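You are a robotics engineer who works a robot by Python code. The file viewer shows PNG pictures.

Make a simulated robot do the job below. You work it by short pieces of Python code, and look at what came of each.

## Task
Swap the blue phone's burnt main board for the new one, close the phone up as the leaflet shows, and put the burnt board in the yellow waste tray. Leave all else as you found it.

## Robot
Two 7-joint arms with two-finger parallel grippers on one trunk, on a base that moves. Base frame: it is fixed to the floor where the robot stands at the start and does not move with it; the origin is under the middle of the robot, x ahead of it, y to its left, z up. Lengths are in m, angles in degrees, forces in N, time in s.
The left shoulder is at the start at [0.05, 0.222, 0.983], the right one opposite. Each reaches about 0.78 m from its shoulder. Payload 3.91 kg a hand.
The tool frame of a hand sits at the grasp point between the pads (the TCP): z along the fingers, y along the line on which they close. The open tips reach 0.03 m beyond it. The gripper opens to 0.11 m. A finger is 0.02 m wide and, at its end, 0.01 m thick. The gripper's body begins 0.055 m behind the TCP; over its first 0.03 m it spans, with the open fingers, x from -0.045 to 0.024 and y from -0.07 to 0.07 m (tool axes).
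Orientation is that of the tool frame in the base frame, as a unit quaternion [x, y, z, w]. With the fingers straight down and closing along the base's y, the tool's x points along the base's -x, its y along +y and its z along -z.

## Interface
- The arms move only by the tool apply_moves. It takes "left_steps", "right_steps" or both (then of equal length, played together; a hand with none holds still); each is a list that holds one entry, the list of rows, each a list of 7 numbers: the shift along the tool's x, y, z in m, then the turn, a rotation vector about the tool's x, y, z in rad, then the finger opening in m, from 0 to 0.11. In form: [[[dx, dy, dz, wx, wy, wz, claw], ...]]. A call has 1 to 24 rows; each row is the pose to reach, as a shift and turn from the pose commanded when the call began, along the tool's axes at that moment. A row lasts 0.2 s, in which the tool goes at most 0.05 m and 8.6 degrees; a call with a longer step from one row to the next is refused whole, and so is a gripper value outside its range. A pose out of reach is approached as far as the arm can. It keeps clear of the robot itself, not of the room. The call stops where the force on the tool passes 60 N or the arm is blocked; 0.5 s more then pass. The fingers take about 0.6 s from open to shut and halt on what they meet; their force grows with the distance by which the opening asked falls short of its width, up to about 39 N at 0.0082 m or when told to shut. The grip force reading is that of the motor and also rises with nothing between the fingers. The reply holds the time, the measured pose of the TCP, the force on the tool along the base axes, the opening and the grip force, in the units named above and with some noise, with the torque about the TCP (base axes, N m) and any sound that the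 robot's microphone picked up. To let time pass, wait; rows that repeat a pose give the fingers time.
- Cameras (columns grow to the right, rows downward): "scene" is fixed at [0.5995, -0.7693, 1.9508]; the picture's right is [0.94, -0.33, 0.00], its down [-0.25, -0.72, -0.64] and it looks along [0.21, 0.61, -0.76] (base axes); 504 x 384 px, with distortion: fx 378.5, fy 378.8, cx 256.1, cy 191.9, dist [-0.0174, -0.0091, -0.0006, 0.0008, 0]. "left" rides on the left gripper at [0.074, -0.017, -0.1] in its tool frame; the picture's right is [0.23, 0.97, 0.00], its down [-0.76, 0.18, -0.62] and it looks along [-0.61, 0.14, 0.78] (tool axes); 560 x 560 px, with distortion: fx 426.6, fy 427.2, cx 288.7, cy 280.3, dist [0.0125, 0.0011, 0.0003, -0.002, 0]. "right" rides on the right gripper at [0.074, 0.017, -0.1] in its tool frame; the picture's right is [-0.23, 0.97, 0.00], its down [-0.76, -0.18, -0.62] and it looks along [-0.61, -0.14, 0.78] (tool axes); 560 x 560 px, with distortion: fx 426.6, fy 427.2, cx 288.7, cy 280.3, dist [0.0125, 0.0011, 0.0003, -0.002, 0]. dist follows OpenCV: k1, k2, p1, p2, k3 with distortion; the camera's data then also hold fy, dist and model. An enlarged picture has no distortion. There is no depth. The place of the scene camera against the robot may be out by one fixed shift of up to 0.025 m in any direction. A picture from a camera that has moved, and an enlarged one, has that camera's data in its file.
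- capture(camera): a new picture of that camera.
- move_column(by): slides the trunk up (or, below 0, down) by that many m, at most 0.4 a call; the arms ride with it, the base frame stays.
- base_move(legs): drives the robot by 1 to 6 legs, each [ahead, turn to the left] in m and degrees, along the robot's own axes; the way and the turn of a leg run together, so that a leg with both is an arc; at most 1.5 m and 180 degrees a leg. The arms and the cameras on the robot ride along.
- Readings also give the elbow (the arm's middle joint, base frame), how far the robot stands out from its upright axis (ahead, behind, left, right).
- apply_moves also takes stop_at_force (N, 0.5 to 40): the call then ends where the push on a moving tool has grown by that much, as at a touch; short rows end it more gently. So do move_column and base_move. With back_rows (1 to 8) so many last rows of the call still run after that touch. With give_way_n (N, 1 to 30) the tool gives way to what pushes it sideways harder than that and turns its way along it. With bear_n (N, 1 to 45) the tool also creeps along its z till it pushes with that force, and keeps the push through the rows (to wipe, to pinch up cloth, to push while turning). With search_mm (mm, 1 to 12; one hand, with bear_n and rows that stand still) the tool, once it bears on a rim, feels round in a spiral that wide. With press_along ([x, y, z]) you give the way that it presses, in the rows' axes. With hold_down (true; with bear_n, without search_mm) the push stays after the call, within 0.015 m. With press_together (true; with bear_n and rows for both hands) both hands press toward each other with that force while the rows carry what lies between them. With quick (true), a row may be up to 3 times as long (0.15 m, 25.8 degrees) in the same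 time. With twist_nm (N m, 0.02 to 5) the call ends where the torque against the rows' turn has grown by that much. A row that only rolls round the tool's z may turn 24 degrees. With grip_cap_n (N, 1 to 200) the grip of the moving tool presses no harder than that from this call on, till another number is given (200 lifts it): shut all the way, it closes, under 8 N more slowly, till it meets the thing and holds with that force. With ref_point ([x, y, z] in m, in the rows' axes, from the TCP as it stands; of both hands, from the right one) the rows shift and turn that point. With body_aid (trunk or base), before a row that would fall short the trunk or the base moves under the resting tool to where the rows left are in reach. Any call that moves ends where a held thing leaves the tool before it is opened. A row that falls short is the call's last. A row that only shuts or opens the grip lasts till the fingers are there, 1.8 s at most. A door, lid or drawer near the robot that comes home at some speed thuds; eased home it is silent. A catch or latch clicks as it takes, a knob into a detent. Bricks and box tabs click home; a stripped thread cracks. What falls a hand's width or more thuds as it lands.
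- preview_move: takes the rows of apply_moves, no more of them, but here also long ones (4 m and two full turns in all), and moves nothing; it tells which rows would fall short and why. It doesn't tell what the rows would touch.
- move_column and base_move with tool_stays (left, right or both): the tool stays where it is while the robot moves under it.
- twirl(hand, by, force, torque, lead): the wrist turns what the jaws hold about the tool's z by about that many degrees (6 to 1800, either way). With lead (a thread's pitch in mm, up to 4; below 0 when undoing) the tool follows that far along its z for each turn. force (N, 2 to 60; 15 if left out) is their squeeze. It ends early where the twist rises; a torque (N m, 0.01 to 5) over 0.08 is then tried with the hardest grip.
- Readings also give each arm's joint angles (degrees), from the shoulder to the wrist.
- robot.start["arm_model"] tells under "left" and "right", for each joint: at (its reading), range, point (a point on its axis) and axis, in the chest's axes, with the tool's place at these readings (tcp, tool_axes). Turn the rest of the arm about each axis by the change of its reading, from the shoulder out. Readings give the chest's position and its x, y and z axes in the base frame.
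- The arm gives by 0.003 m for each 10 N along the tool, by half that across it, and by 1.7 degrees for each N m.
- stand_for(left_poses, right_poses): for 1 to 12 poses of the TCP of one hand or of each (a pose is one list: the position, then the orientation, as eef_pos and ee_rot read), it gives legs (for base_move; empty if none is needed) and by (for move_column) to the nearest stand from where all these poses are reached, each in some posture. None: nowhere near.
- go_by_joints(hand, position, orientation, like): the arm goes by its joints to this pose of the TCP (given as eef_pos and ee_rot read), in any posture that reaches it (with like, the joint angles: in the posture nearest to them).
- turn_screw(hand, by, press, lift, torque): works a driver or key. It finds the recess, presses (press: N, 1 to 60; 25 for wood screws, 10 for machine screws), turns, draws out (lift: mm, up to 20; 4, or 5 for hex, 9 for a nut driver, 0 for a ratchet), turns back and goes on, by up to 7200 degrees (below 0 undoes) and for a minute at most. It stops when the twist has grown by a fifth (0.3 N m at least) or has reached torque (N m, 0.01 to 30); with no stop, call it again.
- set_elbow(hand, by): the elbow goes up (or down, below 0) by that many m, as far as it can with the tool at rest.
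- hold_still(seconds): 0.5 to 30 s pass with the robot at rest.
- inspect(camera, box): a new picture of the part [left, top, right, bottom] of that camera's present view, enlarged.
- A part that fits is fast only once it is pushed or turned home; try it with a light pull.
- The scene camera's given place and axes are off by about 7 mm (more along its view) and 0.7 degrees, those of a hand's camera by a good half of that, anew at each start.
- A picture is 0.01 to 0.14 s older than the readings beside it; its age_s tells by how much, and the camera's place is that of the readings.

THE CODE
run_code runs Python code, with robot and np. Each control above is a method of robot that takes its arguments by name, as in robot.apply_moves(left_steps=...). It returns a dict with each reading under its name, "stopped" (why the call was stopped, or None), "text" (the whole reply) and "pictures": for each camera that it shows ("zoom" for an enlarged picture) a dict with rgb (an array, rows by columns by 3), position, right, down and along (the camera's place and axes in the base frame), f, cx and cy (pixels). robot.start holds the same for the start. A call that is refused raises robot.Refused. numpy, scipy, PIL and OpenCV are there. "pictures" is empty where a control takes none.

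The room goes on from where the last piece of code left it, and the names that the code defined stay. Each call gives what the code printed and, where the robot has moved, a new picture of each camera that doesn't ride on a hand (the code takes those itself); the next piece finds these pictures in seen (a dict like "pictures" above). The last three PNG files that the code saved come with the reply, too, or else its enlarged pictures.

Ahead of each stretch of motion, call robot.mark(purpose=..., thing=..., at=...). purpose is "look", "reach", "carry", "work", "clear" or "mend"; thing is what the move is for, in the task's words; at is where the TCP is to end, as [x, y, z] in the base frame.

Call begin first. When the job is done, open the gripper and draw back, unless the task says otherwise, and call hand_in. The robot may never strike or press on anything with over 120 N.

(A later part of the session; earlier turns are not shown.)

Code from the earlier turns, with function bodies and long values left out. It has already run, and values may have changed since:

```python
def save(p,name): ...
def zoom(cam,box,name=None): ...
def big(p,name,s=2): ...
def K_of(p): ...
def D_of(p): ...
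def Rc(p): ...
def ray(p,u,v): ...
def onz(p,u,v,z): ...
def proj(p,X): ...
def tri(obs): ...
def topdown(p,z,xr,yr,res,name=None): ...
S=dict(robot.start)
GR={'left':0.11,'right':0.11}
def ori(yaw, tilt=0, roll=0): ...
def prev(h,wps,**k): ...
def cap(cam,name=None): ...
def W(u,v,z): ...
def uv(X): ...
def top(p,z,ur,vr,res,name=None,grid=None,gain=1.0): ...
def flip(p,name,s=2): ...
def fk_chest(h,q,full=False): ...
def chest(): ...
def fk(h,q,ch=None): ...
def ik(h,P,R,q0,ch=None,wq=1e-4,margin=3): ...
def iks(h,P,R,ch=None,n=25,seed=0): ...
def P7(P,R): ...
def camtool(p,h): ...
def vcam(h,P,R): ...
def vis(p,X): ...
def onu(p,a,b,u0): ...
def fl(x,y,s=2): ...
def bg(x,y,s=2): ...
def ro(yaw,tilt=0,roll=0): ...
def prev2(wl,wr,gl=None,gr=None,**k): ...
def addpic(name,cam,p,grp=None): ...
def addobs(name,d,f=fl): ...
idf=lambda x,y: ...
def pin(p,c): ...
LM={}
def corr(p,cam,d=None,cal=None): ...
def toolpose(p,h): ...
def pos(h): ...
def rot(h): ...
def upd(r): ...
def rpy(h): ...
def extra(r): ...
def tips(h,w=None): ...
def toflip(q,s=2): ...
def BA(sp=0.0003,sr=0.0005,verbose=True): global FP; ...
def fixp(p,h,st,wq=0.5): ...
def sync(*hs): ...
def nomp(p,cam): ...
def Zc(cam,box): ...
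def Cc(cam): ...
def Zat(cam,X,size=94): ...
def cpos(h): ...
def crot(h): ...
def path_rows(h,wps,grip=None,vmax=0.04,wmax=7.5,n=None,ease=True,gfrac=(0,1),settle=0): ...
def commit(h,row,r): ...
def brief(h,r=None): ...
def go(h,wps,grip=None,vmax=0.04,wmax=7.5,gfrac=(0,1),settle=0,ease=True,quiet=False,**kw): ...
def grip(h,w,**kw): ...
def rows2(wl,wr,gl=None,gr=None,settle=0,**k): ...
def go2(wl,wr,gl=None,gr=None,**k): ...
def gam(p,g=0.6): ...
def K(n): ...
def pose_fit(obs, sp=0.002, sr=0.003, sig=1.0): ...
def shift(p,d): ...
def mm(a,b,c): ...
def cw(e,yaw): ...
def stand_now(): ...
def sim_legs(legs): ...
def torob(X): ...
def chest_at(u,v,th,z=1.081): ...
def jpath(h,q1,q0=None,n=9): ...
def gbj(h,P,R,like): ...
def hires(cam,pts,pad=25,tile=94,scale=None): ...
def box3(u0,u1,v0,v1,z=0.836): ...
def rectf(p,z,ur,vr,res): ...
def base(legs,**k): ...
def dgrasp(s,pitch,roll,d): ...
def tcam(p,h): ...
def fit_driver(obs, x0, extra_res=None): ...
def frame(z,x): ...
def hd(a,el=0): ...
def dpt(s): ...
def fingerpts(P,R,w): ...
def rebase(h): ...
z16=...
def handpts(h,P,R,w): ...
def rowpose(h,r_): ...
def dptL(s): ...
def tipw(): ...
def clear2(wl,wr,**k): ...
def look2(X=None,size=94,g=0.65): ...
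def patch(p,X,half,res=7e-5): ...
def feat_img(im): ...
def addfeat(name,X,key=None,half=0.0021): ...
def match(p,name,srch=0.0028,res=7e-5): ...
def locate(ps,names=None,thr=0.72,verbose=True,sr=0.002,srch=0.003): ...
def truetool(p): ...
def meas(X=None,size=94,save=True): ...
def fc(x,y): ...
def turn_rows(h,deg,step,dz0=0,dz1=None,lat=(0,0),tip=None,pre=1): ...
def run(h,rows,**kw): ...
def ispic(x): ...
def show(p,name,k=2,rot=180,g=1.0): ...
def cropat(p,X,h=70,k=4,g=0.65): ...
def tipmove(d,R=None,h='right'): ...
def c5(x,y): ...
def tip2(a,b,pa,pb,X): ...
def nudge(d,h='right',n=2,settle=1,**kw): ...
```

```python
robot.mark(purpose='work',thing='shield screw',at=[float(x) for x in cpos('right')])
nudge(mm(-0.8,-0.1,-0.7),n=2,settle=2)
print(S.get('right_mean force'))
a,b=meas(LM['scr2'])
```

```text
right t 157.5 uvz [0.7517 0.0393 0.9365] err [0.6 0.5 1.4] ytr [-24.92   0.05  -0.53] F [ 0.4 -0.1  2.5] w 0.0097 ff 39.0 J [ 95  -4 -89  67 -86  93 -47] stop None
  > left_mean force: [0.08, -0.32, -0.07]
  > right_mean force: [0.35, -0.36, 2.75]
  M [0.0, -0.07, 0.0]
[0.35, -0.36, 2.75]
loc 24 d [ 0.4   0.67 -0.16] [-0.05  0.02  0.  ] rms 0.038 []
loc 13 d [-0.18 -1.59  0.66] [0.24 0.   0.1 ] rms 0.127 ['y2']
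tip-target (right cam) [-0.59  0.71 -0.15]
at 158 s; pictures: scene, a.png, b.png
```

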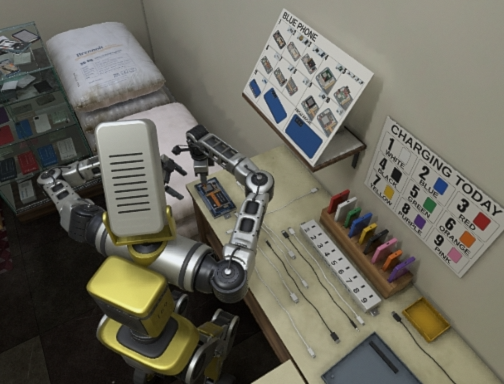

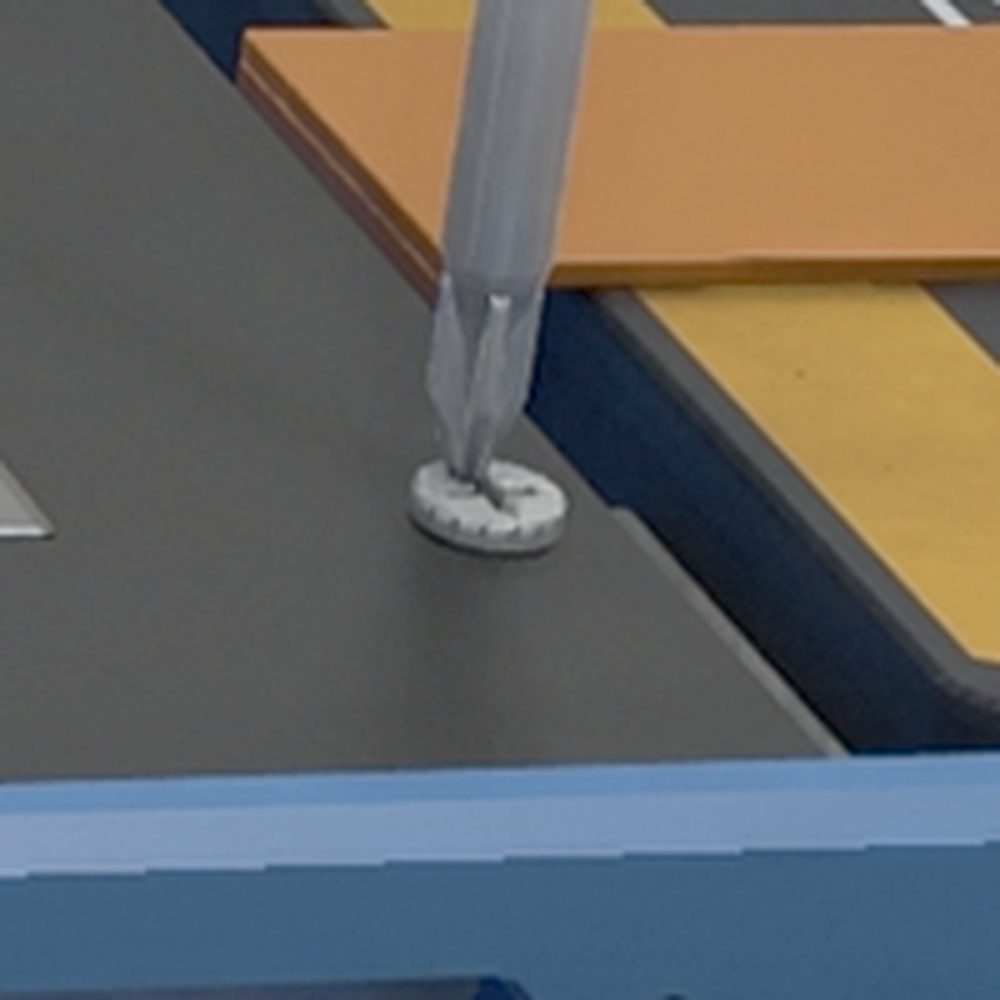

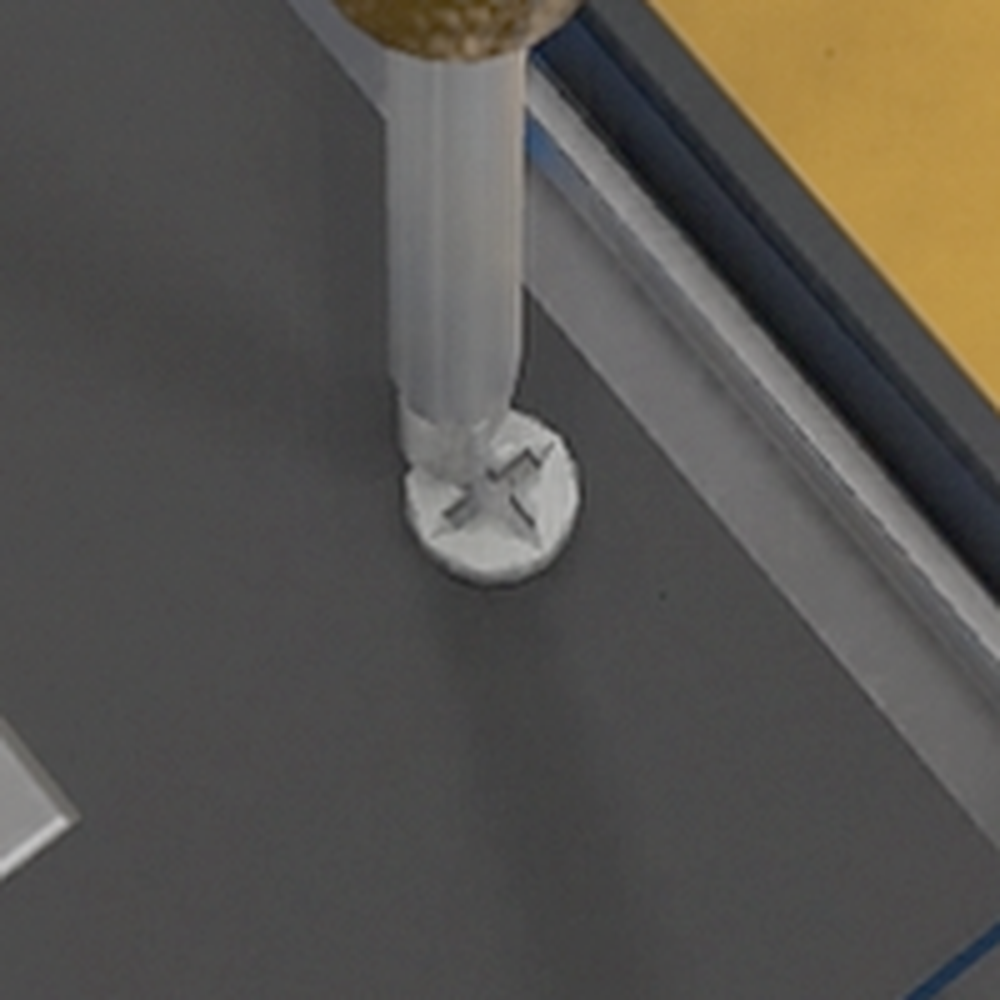

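```python
nudge(mm(0.0,-0.6,0.5),n=1,settle=2)
print(S.get('right_mean force'))
a,b=meas(LM['scr2'])
```

```text
right t 158.2 uvz [0.7526 0.0374 0.9366] err [ 1.5 -0.7  1. ] ytr [-24.97  -0.09  -0.44] F [-0.2 -0.1  0.9] w 0.0097 ff 39.4 J [ 95  -4 -88  67 -85  93 -47] stop None
  > left_mean force: [0.19, -0.12, -0.05]
  > right_mean force: [-0.18, -0.38, 0.99]
  M [-0.01, 0.01, 0.02]
[-0.18, -0.38, 0.99]
loc 24 d [ 0.28  0.62 -0.16] [-0.04  0.02  0.01] rms 0.035 []
loc 13 d [-0.53 -1.18  0.61] [0.21 0.05 0.13] rms 0.12 ['y2']
tip-target (right cam) [-0.36 -0.57 -0.14]
at 158 s; pictures: scene, a.png, b.png
```

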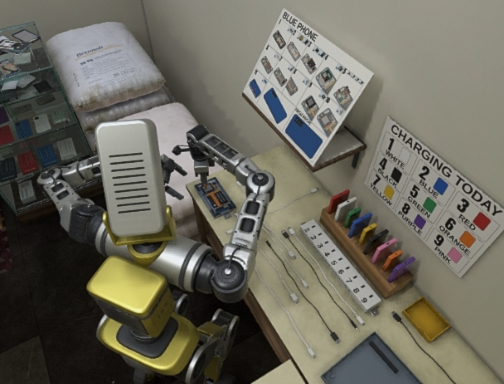

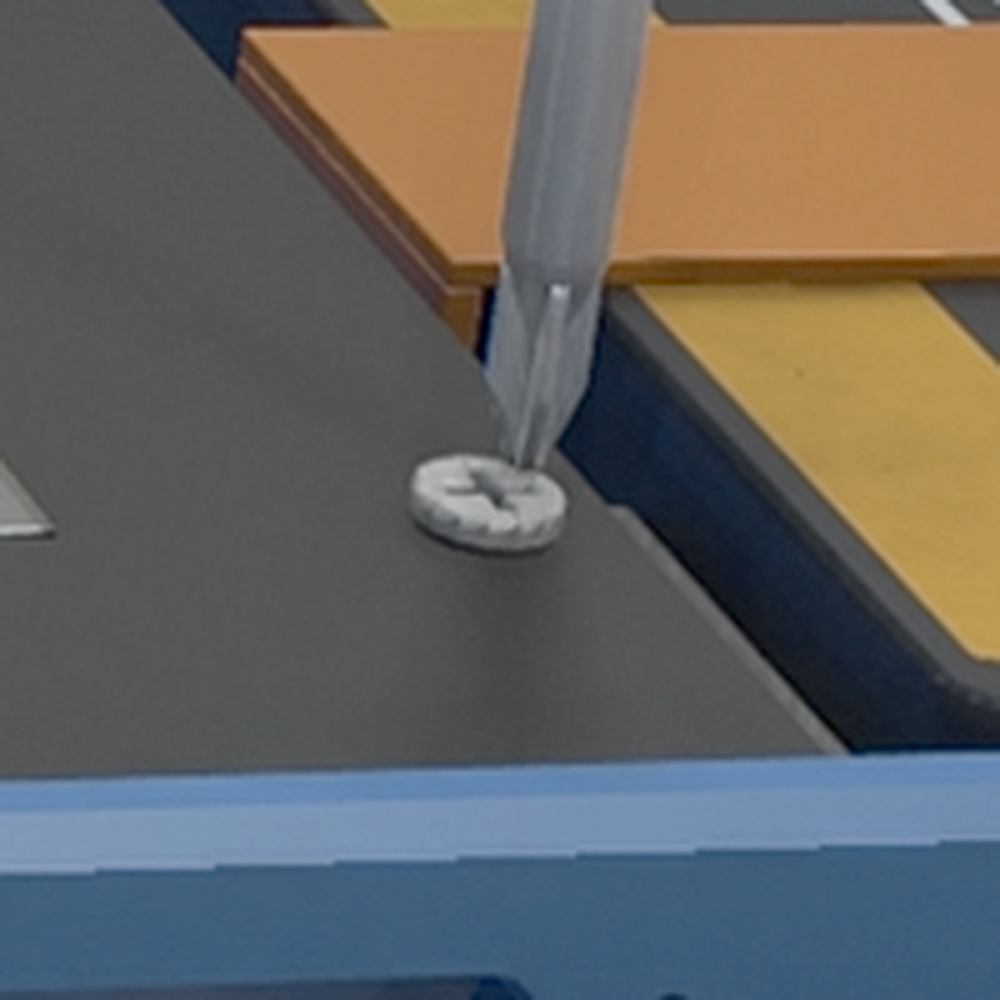

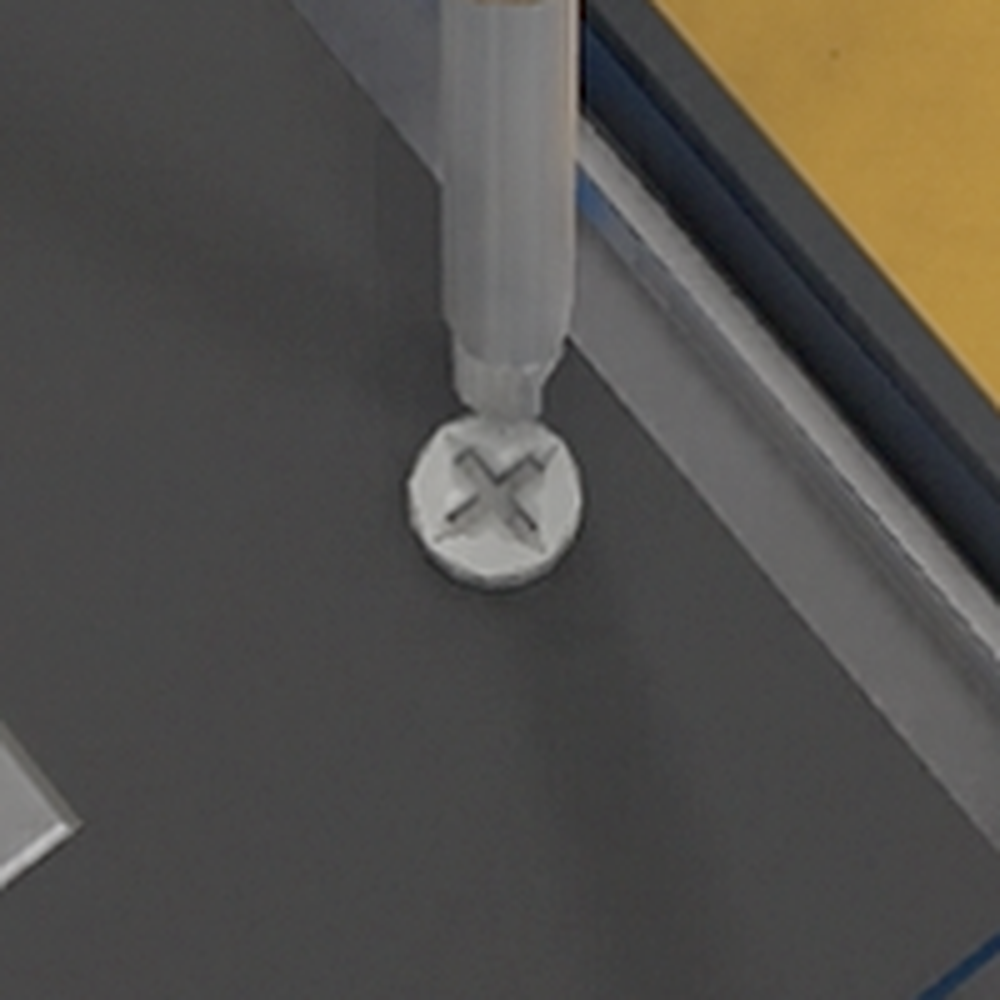

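```python
Xt,_=tip2(a,b,(524,472),(508,420),LM['scr2']); print((uv(Xt-LM['scr2'])*1000).round(2))
P,R=truetool(b); TIP=R.inv().apply(Xt-P); print(TIP*1000)
nudge(mm(-0.6,0.6,0.2),n=1,settle=2)
print(S.get('right_mean force'))
a,b=meas(LM['scr2'])
```

```text
[ 0.9  -0.97 -0.01]
[-3.3167 -0.4472 99.4773]
right t 158.9 uvz [0.7522 0.0398 0.937 ] err [1.7 1.1 1.2] ytr [-24.95  -0.1   -0.42] F [ 0.8  0.8 -0.5] w 0.0097 ff 39.1 J [ 95  -4 -88  67 -85  93 -47] stop None
  > left_mean force: [-0.4, -0.07, 0.46]
  > right_mean force: [-0.17, -0.1, 0.11]
  M [0.0, 0.03, 0.02]
[-0.17, -0.1, 0.11]
loc 23 d [ 0.33  0.61 -0.21] [-0.05  0.02  0.  ] rms 0.036 []
loc 12 d [-0.61 -2.    0.14] [0.13 0.03 0.14] rms 0.129 ['y2']
tip-target (right cam) [ 0.45  0.39 -0.01]
at 159 s; pictures: scene, a.png, b.png
```

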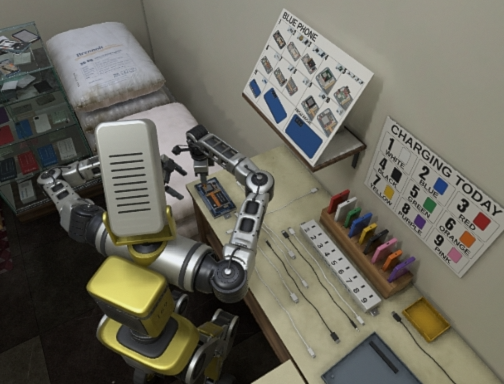

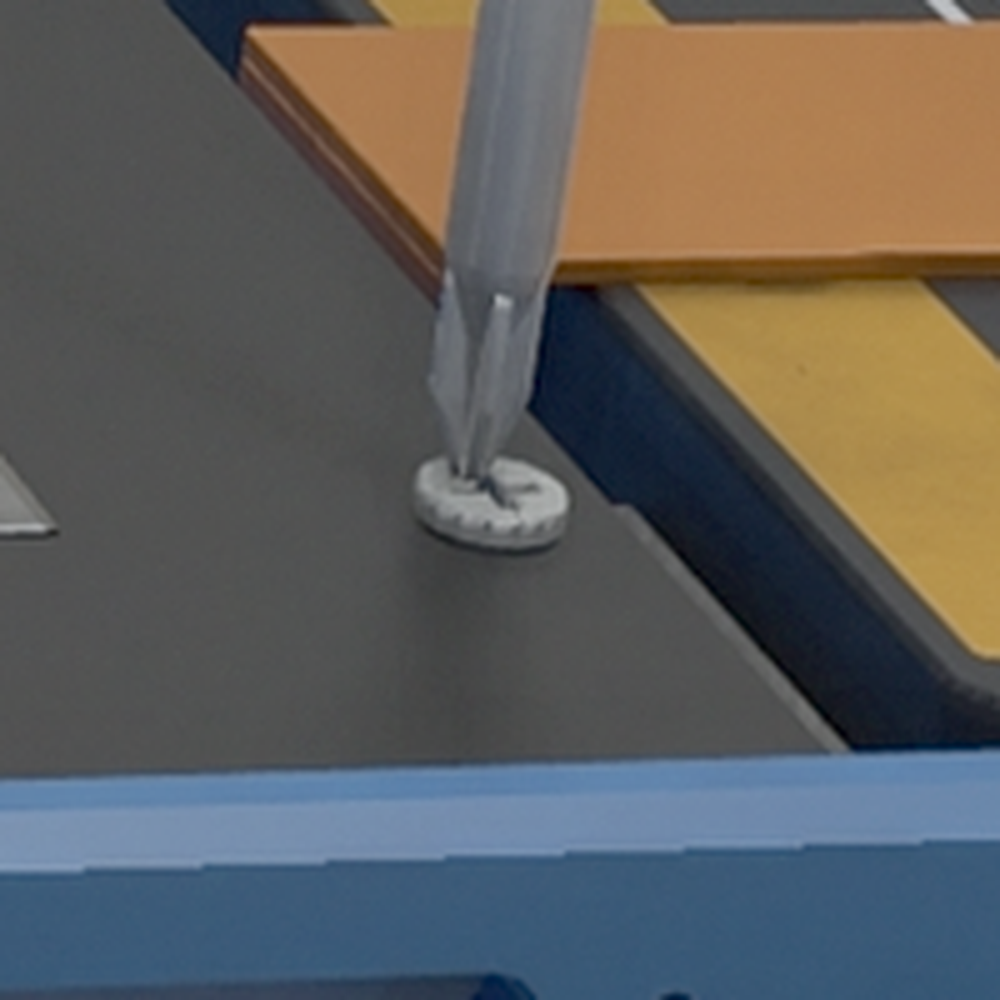

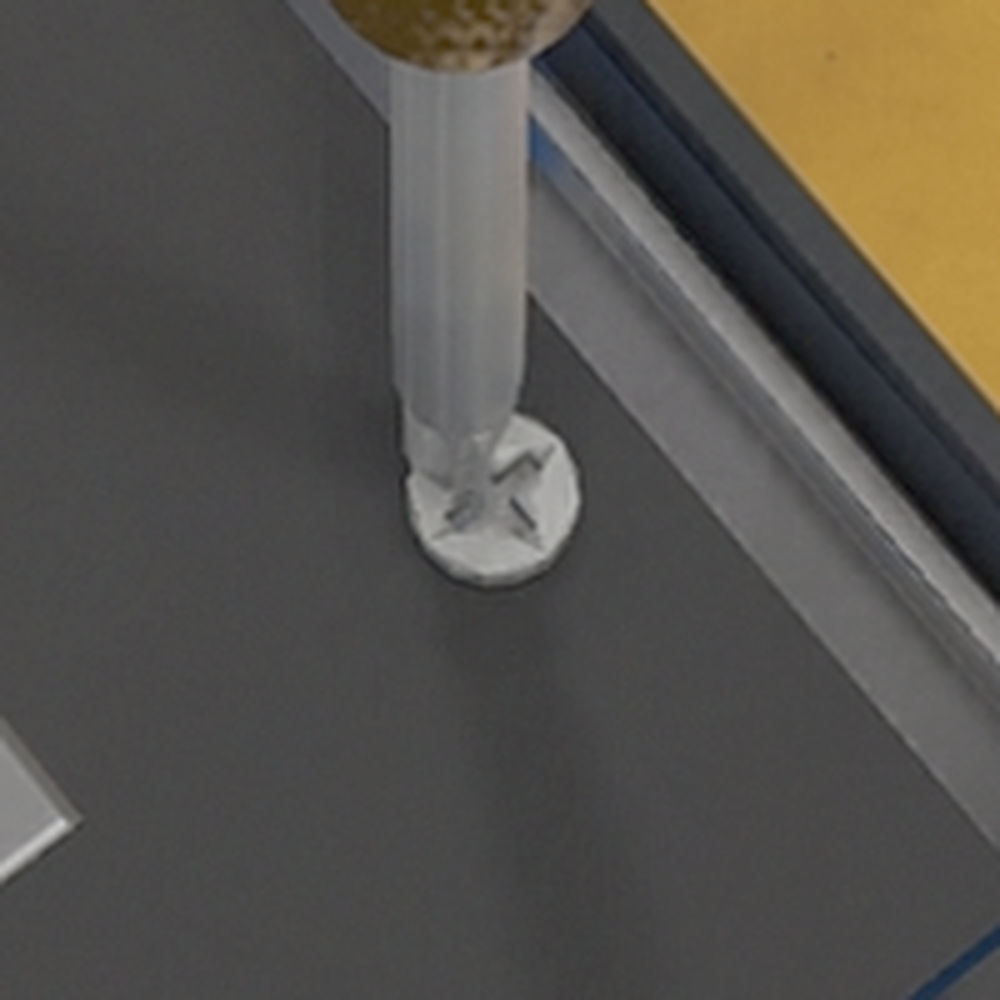

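```python
rows=[[0,0,0,0,0,np.radians(5),GR['right']],[0,0,0,0,0,np.radians(9.5),GR['right']]]
run('right',[[float(x) for x in r] for r in rows+[rows[-1]]])
a,b=meas(LM['scr2'])
```

```text
right t 159.6 uvz [0.7522 0.0398 0.9369] err [1.7 1.1 1.1] ytr [-34.29  -0.06  -0.46] F [-0.4 -0.2 -0.4] w 0.0097 ff 39.3 J [ 95  -4 -89  67 -85  93 -38] stop None
  M [-0.01, 0.0, 0.01]
loc 23 d [ 0.35  0.6  -0.19] [-0.06  0.02  0.  ] rms 0.036 []
loc 13 d [-0.62 -1.74  0.12] [0.11 0.02 0.11] rms 0.046 ['g1']
tip-target (right cam) [ 0.05  0.05 -0.11]
at 160 s; pictures: scene, a.png, b.png
```

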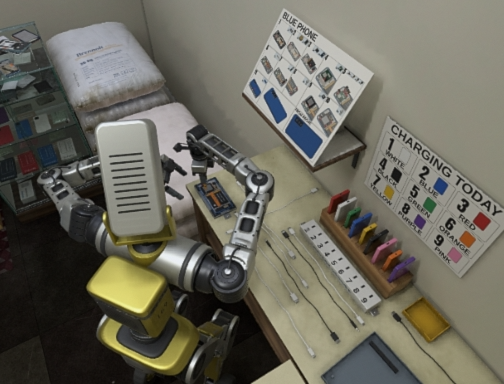

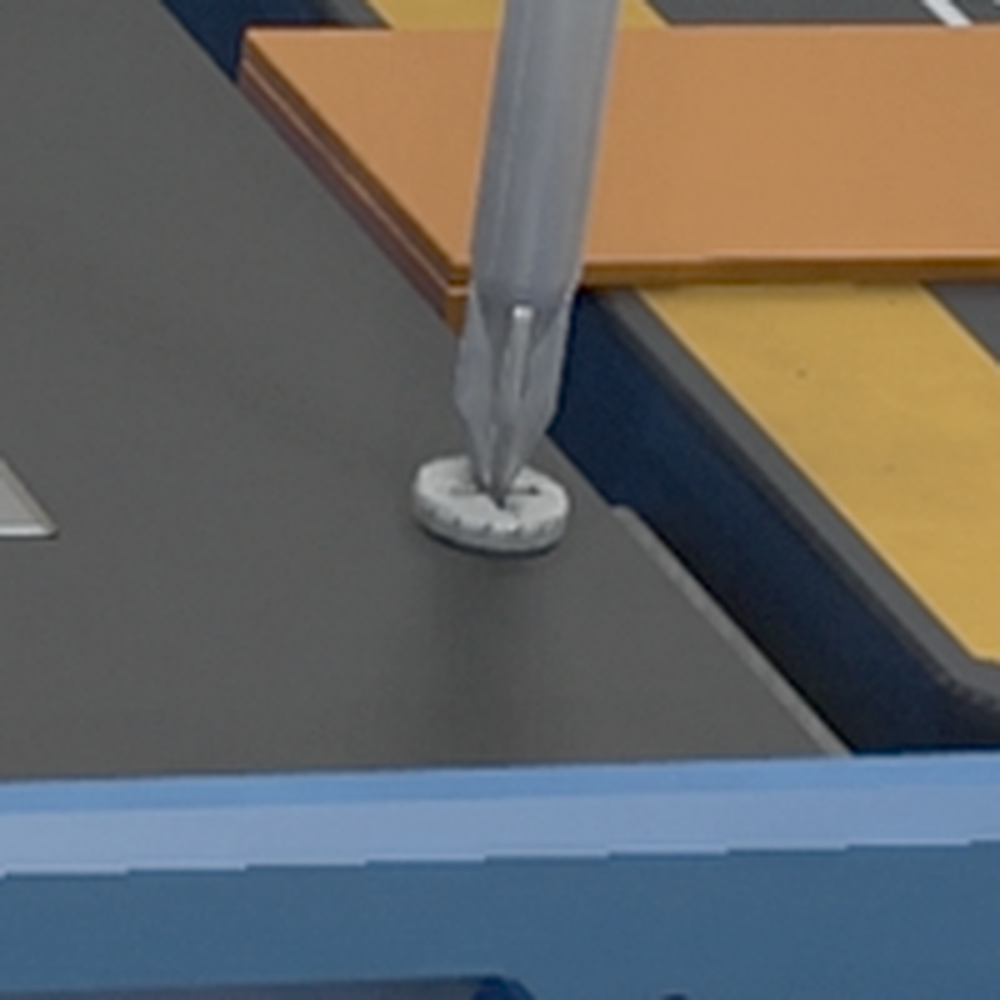

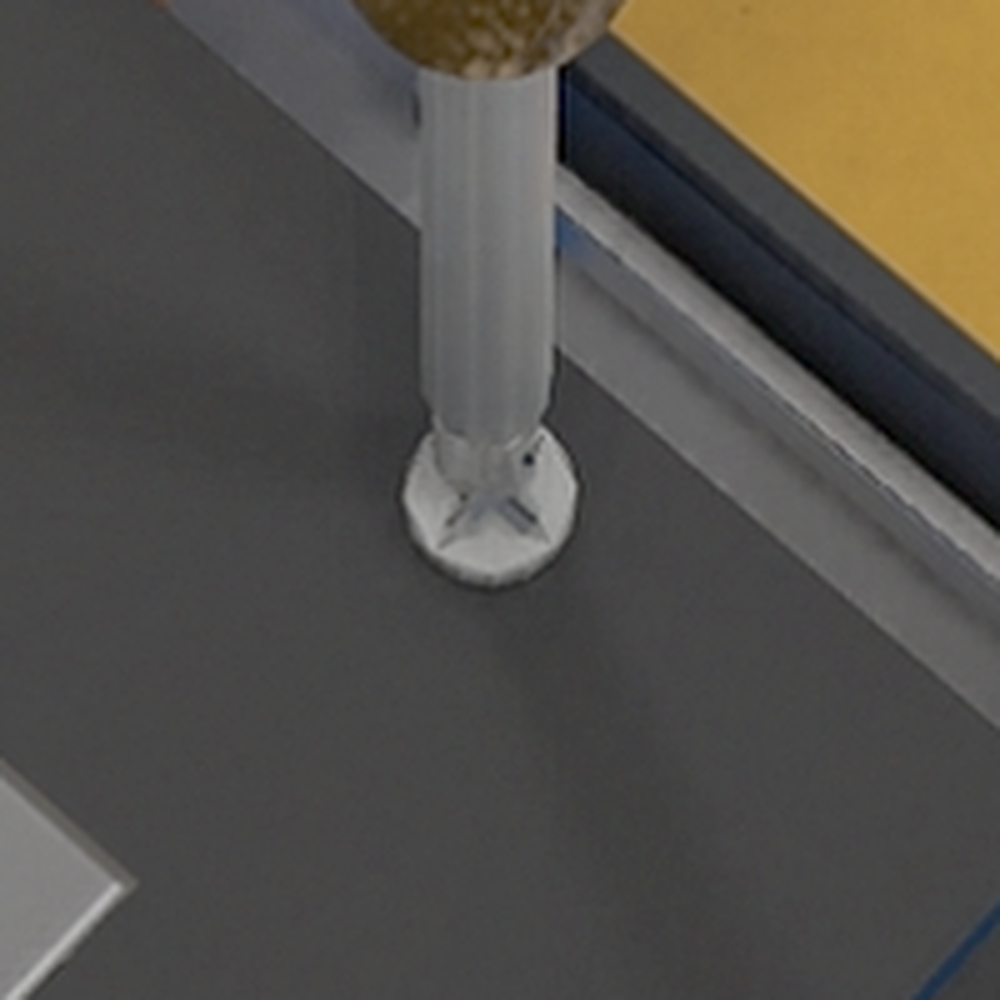

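```python
a30,b30=a,b
nudge(mm(0,0,-3.6),n=3,settle=2)
print(S.get('right_mean force'))
a,b=meas(LM['scr2'])
```

```text
right t 160.8 uvz [0.7522 0.0398 0.9369] err [1.7 1.1 4.7] ytr [-34.24  -0.04  -0.36] F [-0.1  0.   6.2] w 0.0097 ff 39.0 J [ 95  -4 -89  67 -85  93 -38] stop None
  > left_mean force: [-0.08, 0.13, -0.25]
  > right_mean force: [0.13, 0.11, 5.95]
  M [-0.01, 0.01, 0.0]
[0.13, 0.11, 5.95]
loc 23 d [ 0.41  0.63 -0.11] [-0.06  0.04  0.01] rms 0.035 []
loc 13 d [-0.65 -1.82  0.1 ] [0.1  0.05 0.14] rms 0.046 ['g1']
tip-target (right cam) [ 0.07  0.12 -0.16]
at 161 s; pictures: scene, a.png, b.png
```

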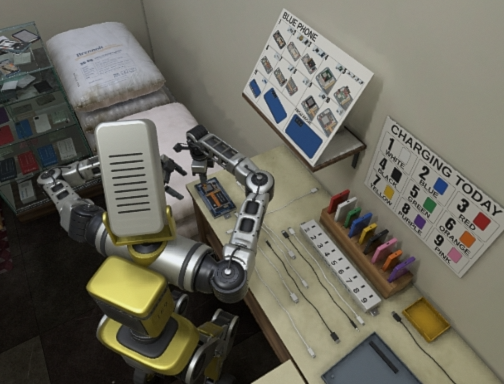

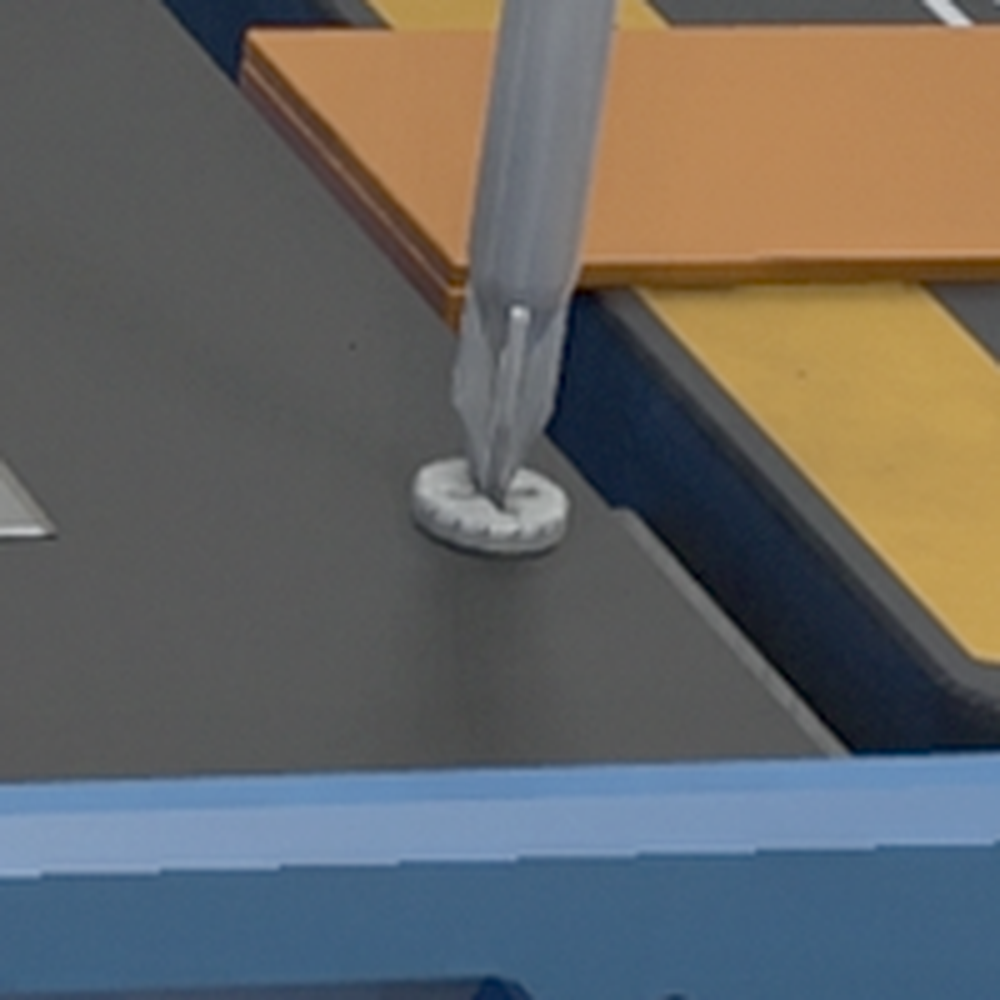

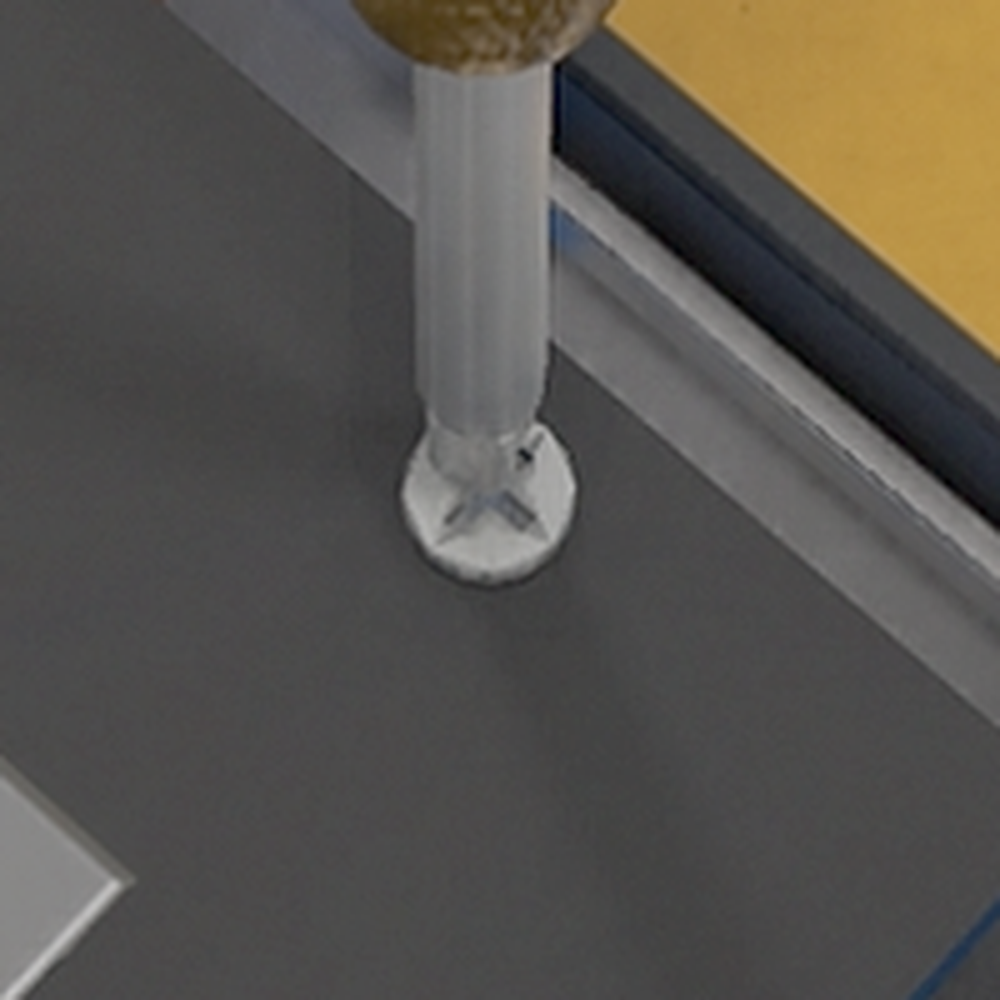

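```python
rows=turn_rows('right',60,6,dz0=-2.6,dz1=-2.6,pre=2)
rows[0][2]/=2
run('right',rows+[rows[-1]]*2)
a,b=meas(LM['scr2'])
```

```text
right t 163.7 uvz [0.7496 0.0354 0.9373] err [-0.2 -0.1  7.7] ytr [25.33  0.26  0.05] F [ 0.7 -1.  12.2] w 0.0097 ff 39.1 J [ 95  -3 -88  69 -87  93 -96] stop None
  > left_mean force: [0.29, 0.13, -0.09]
  > right_mean force: [0.04, -0.26, 11.97]
  M [-0.04, -0.04, 0.02]
loc 24 d [0.39 0.3  0.05] [-0.08  0.09  0.07] rms 0.034 []
loc 18 d [ 1.03 -0.8  -0.58] [-0.03  0.07  0.06] rms 0.051 ['y2']
tip-target (right cam) [ 0.29  0.26 -0.39]
at 164 s; pictures: scene, a.png, b.png
```

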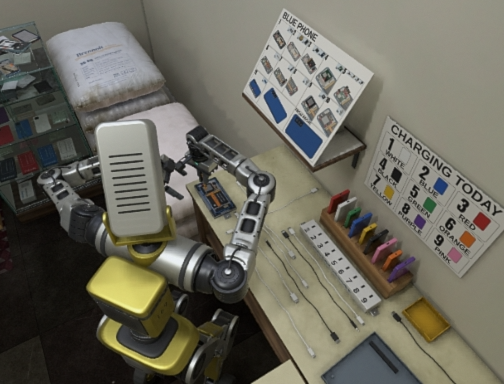

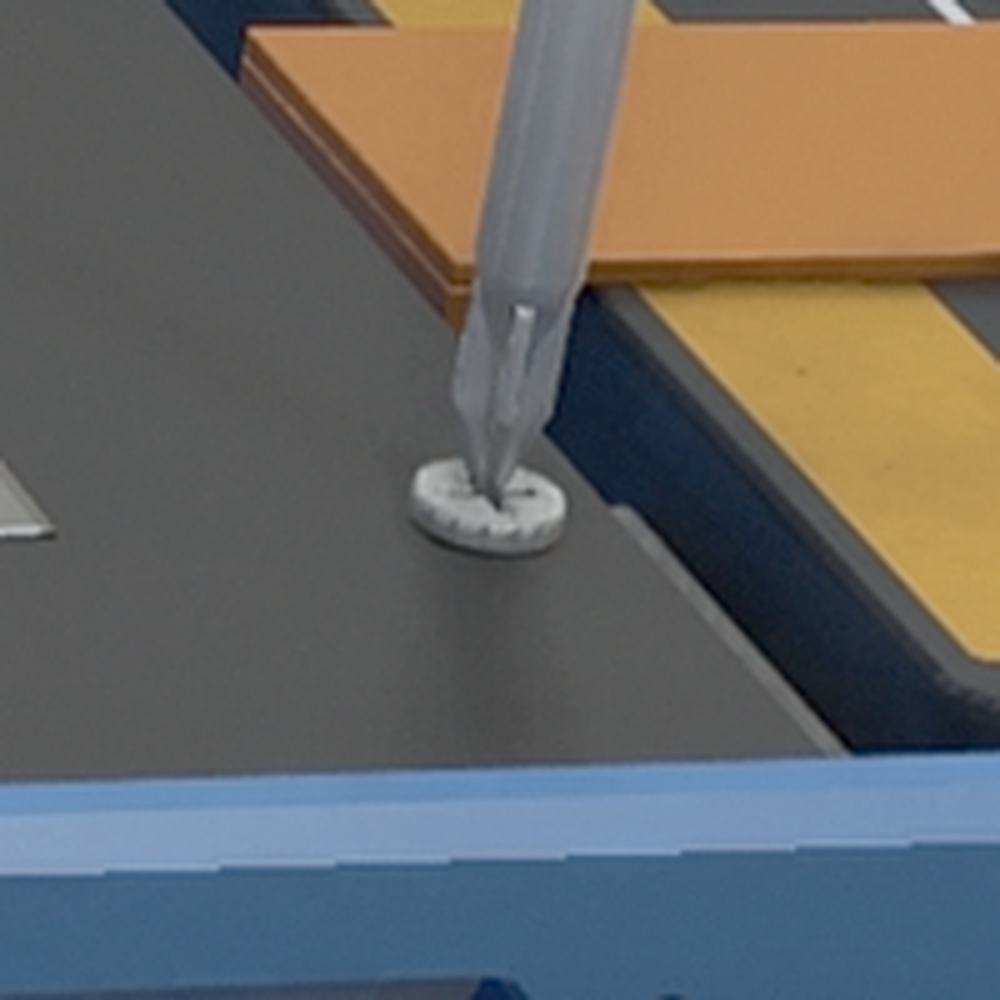

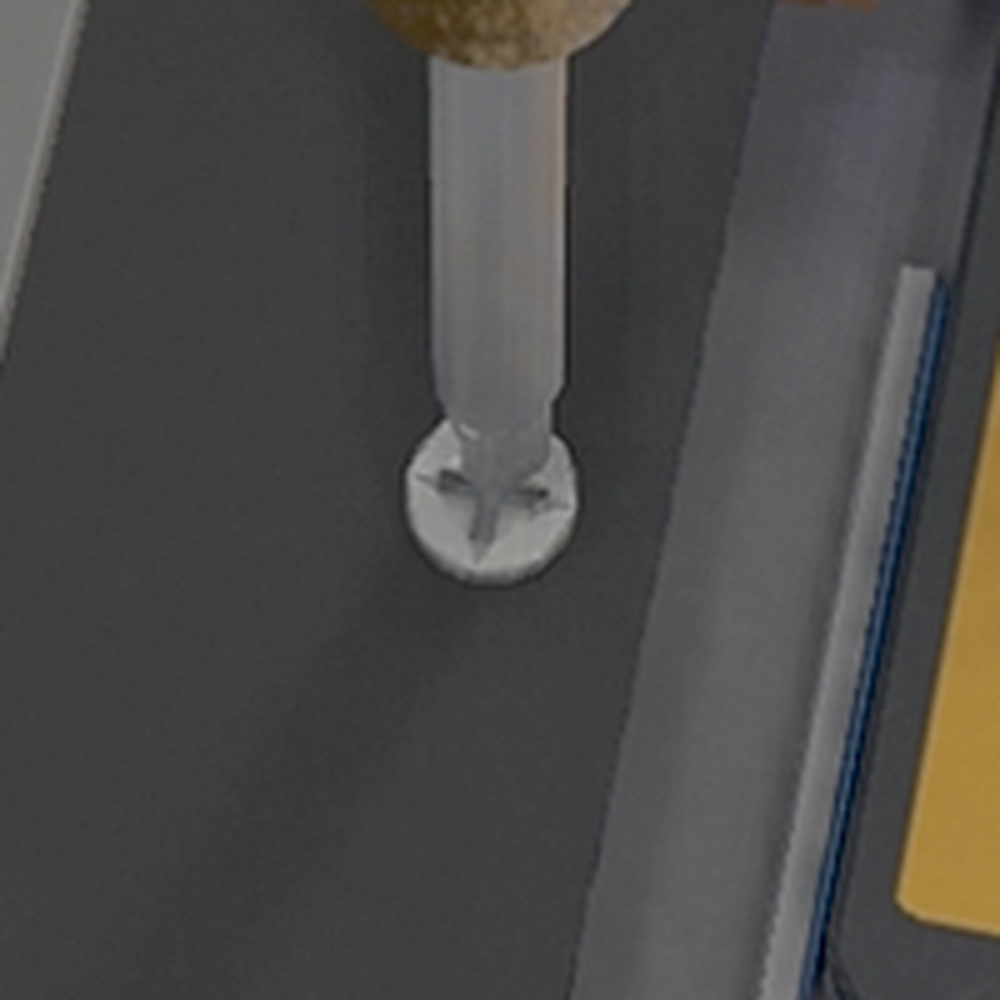

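```python
a31,b31=a,b
Pr,Rr=pos('right'),rot('right')
z=Zat('right',Pr+Rr.apply([0,0,0.0]),140); flip(gam(z,0.6),'a.png',2); zc1=z
z=Zat('right',Pr+Rr.apply([0,0,0.035]),140); flip(gam(z,0.6),'b.png',2); zc2=z
show(z16,'c.png',2.4,g=0.7)
```

```text
at 164 s; pictures: a.png, b.png, c.png
```

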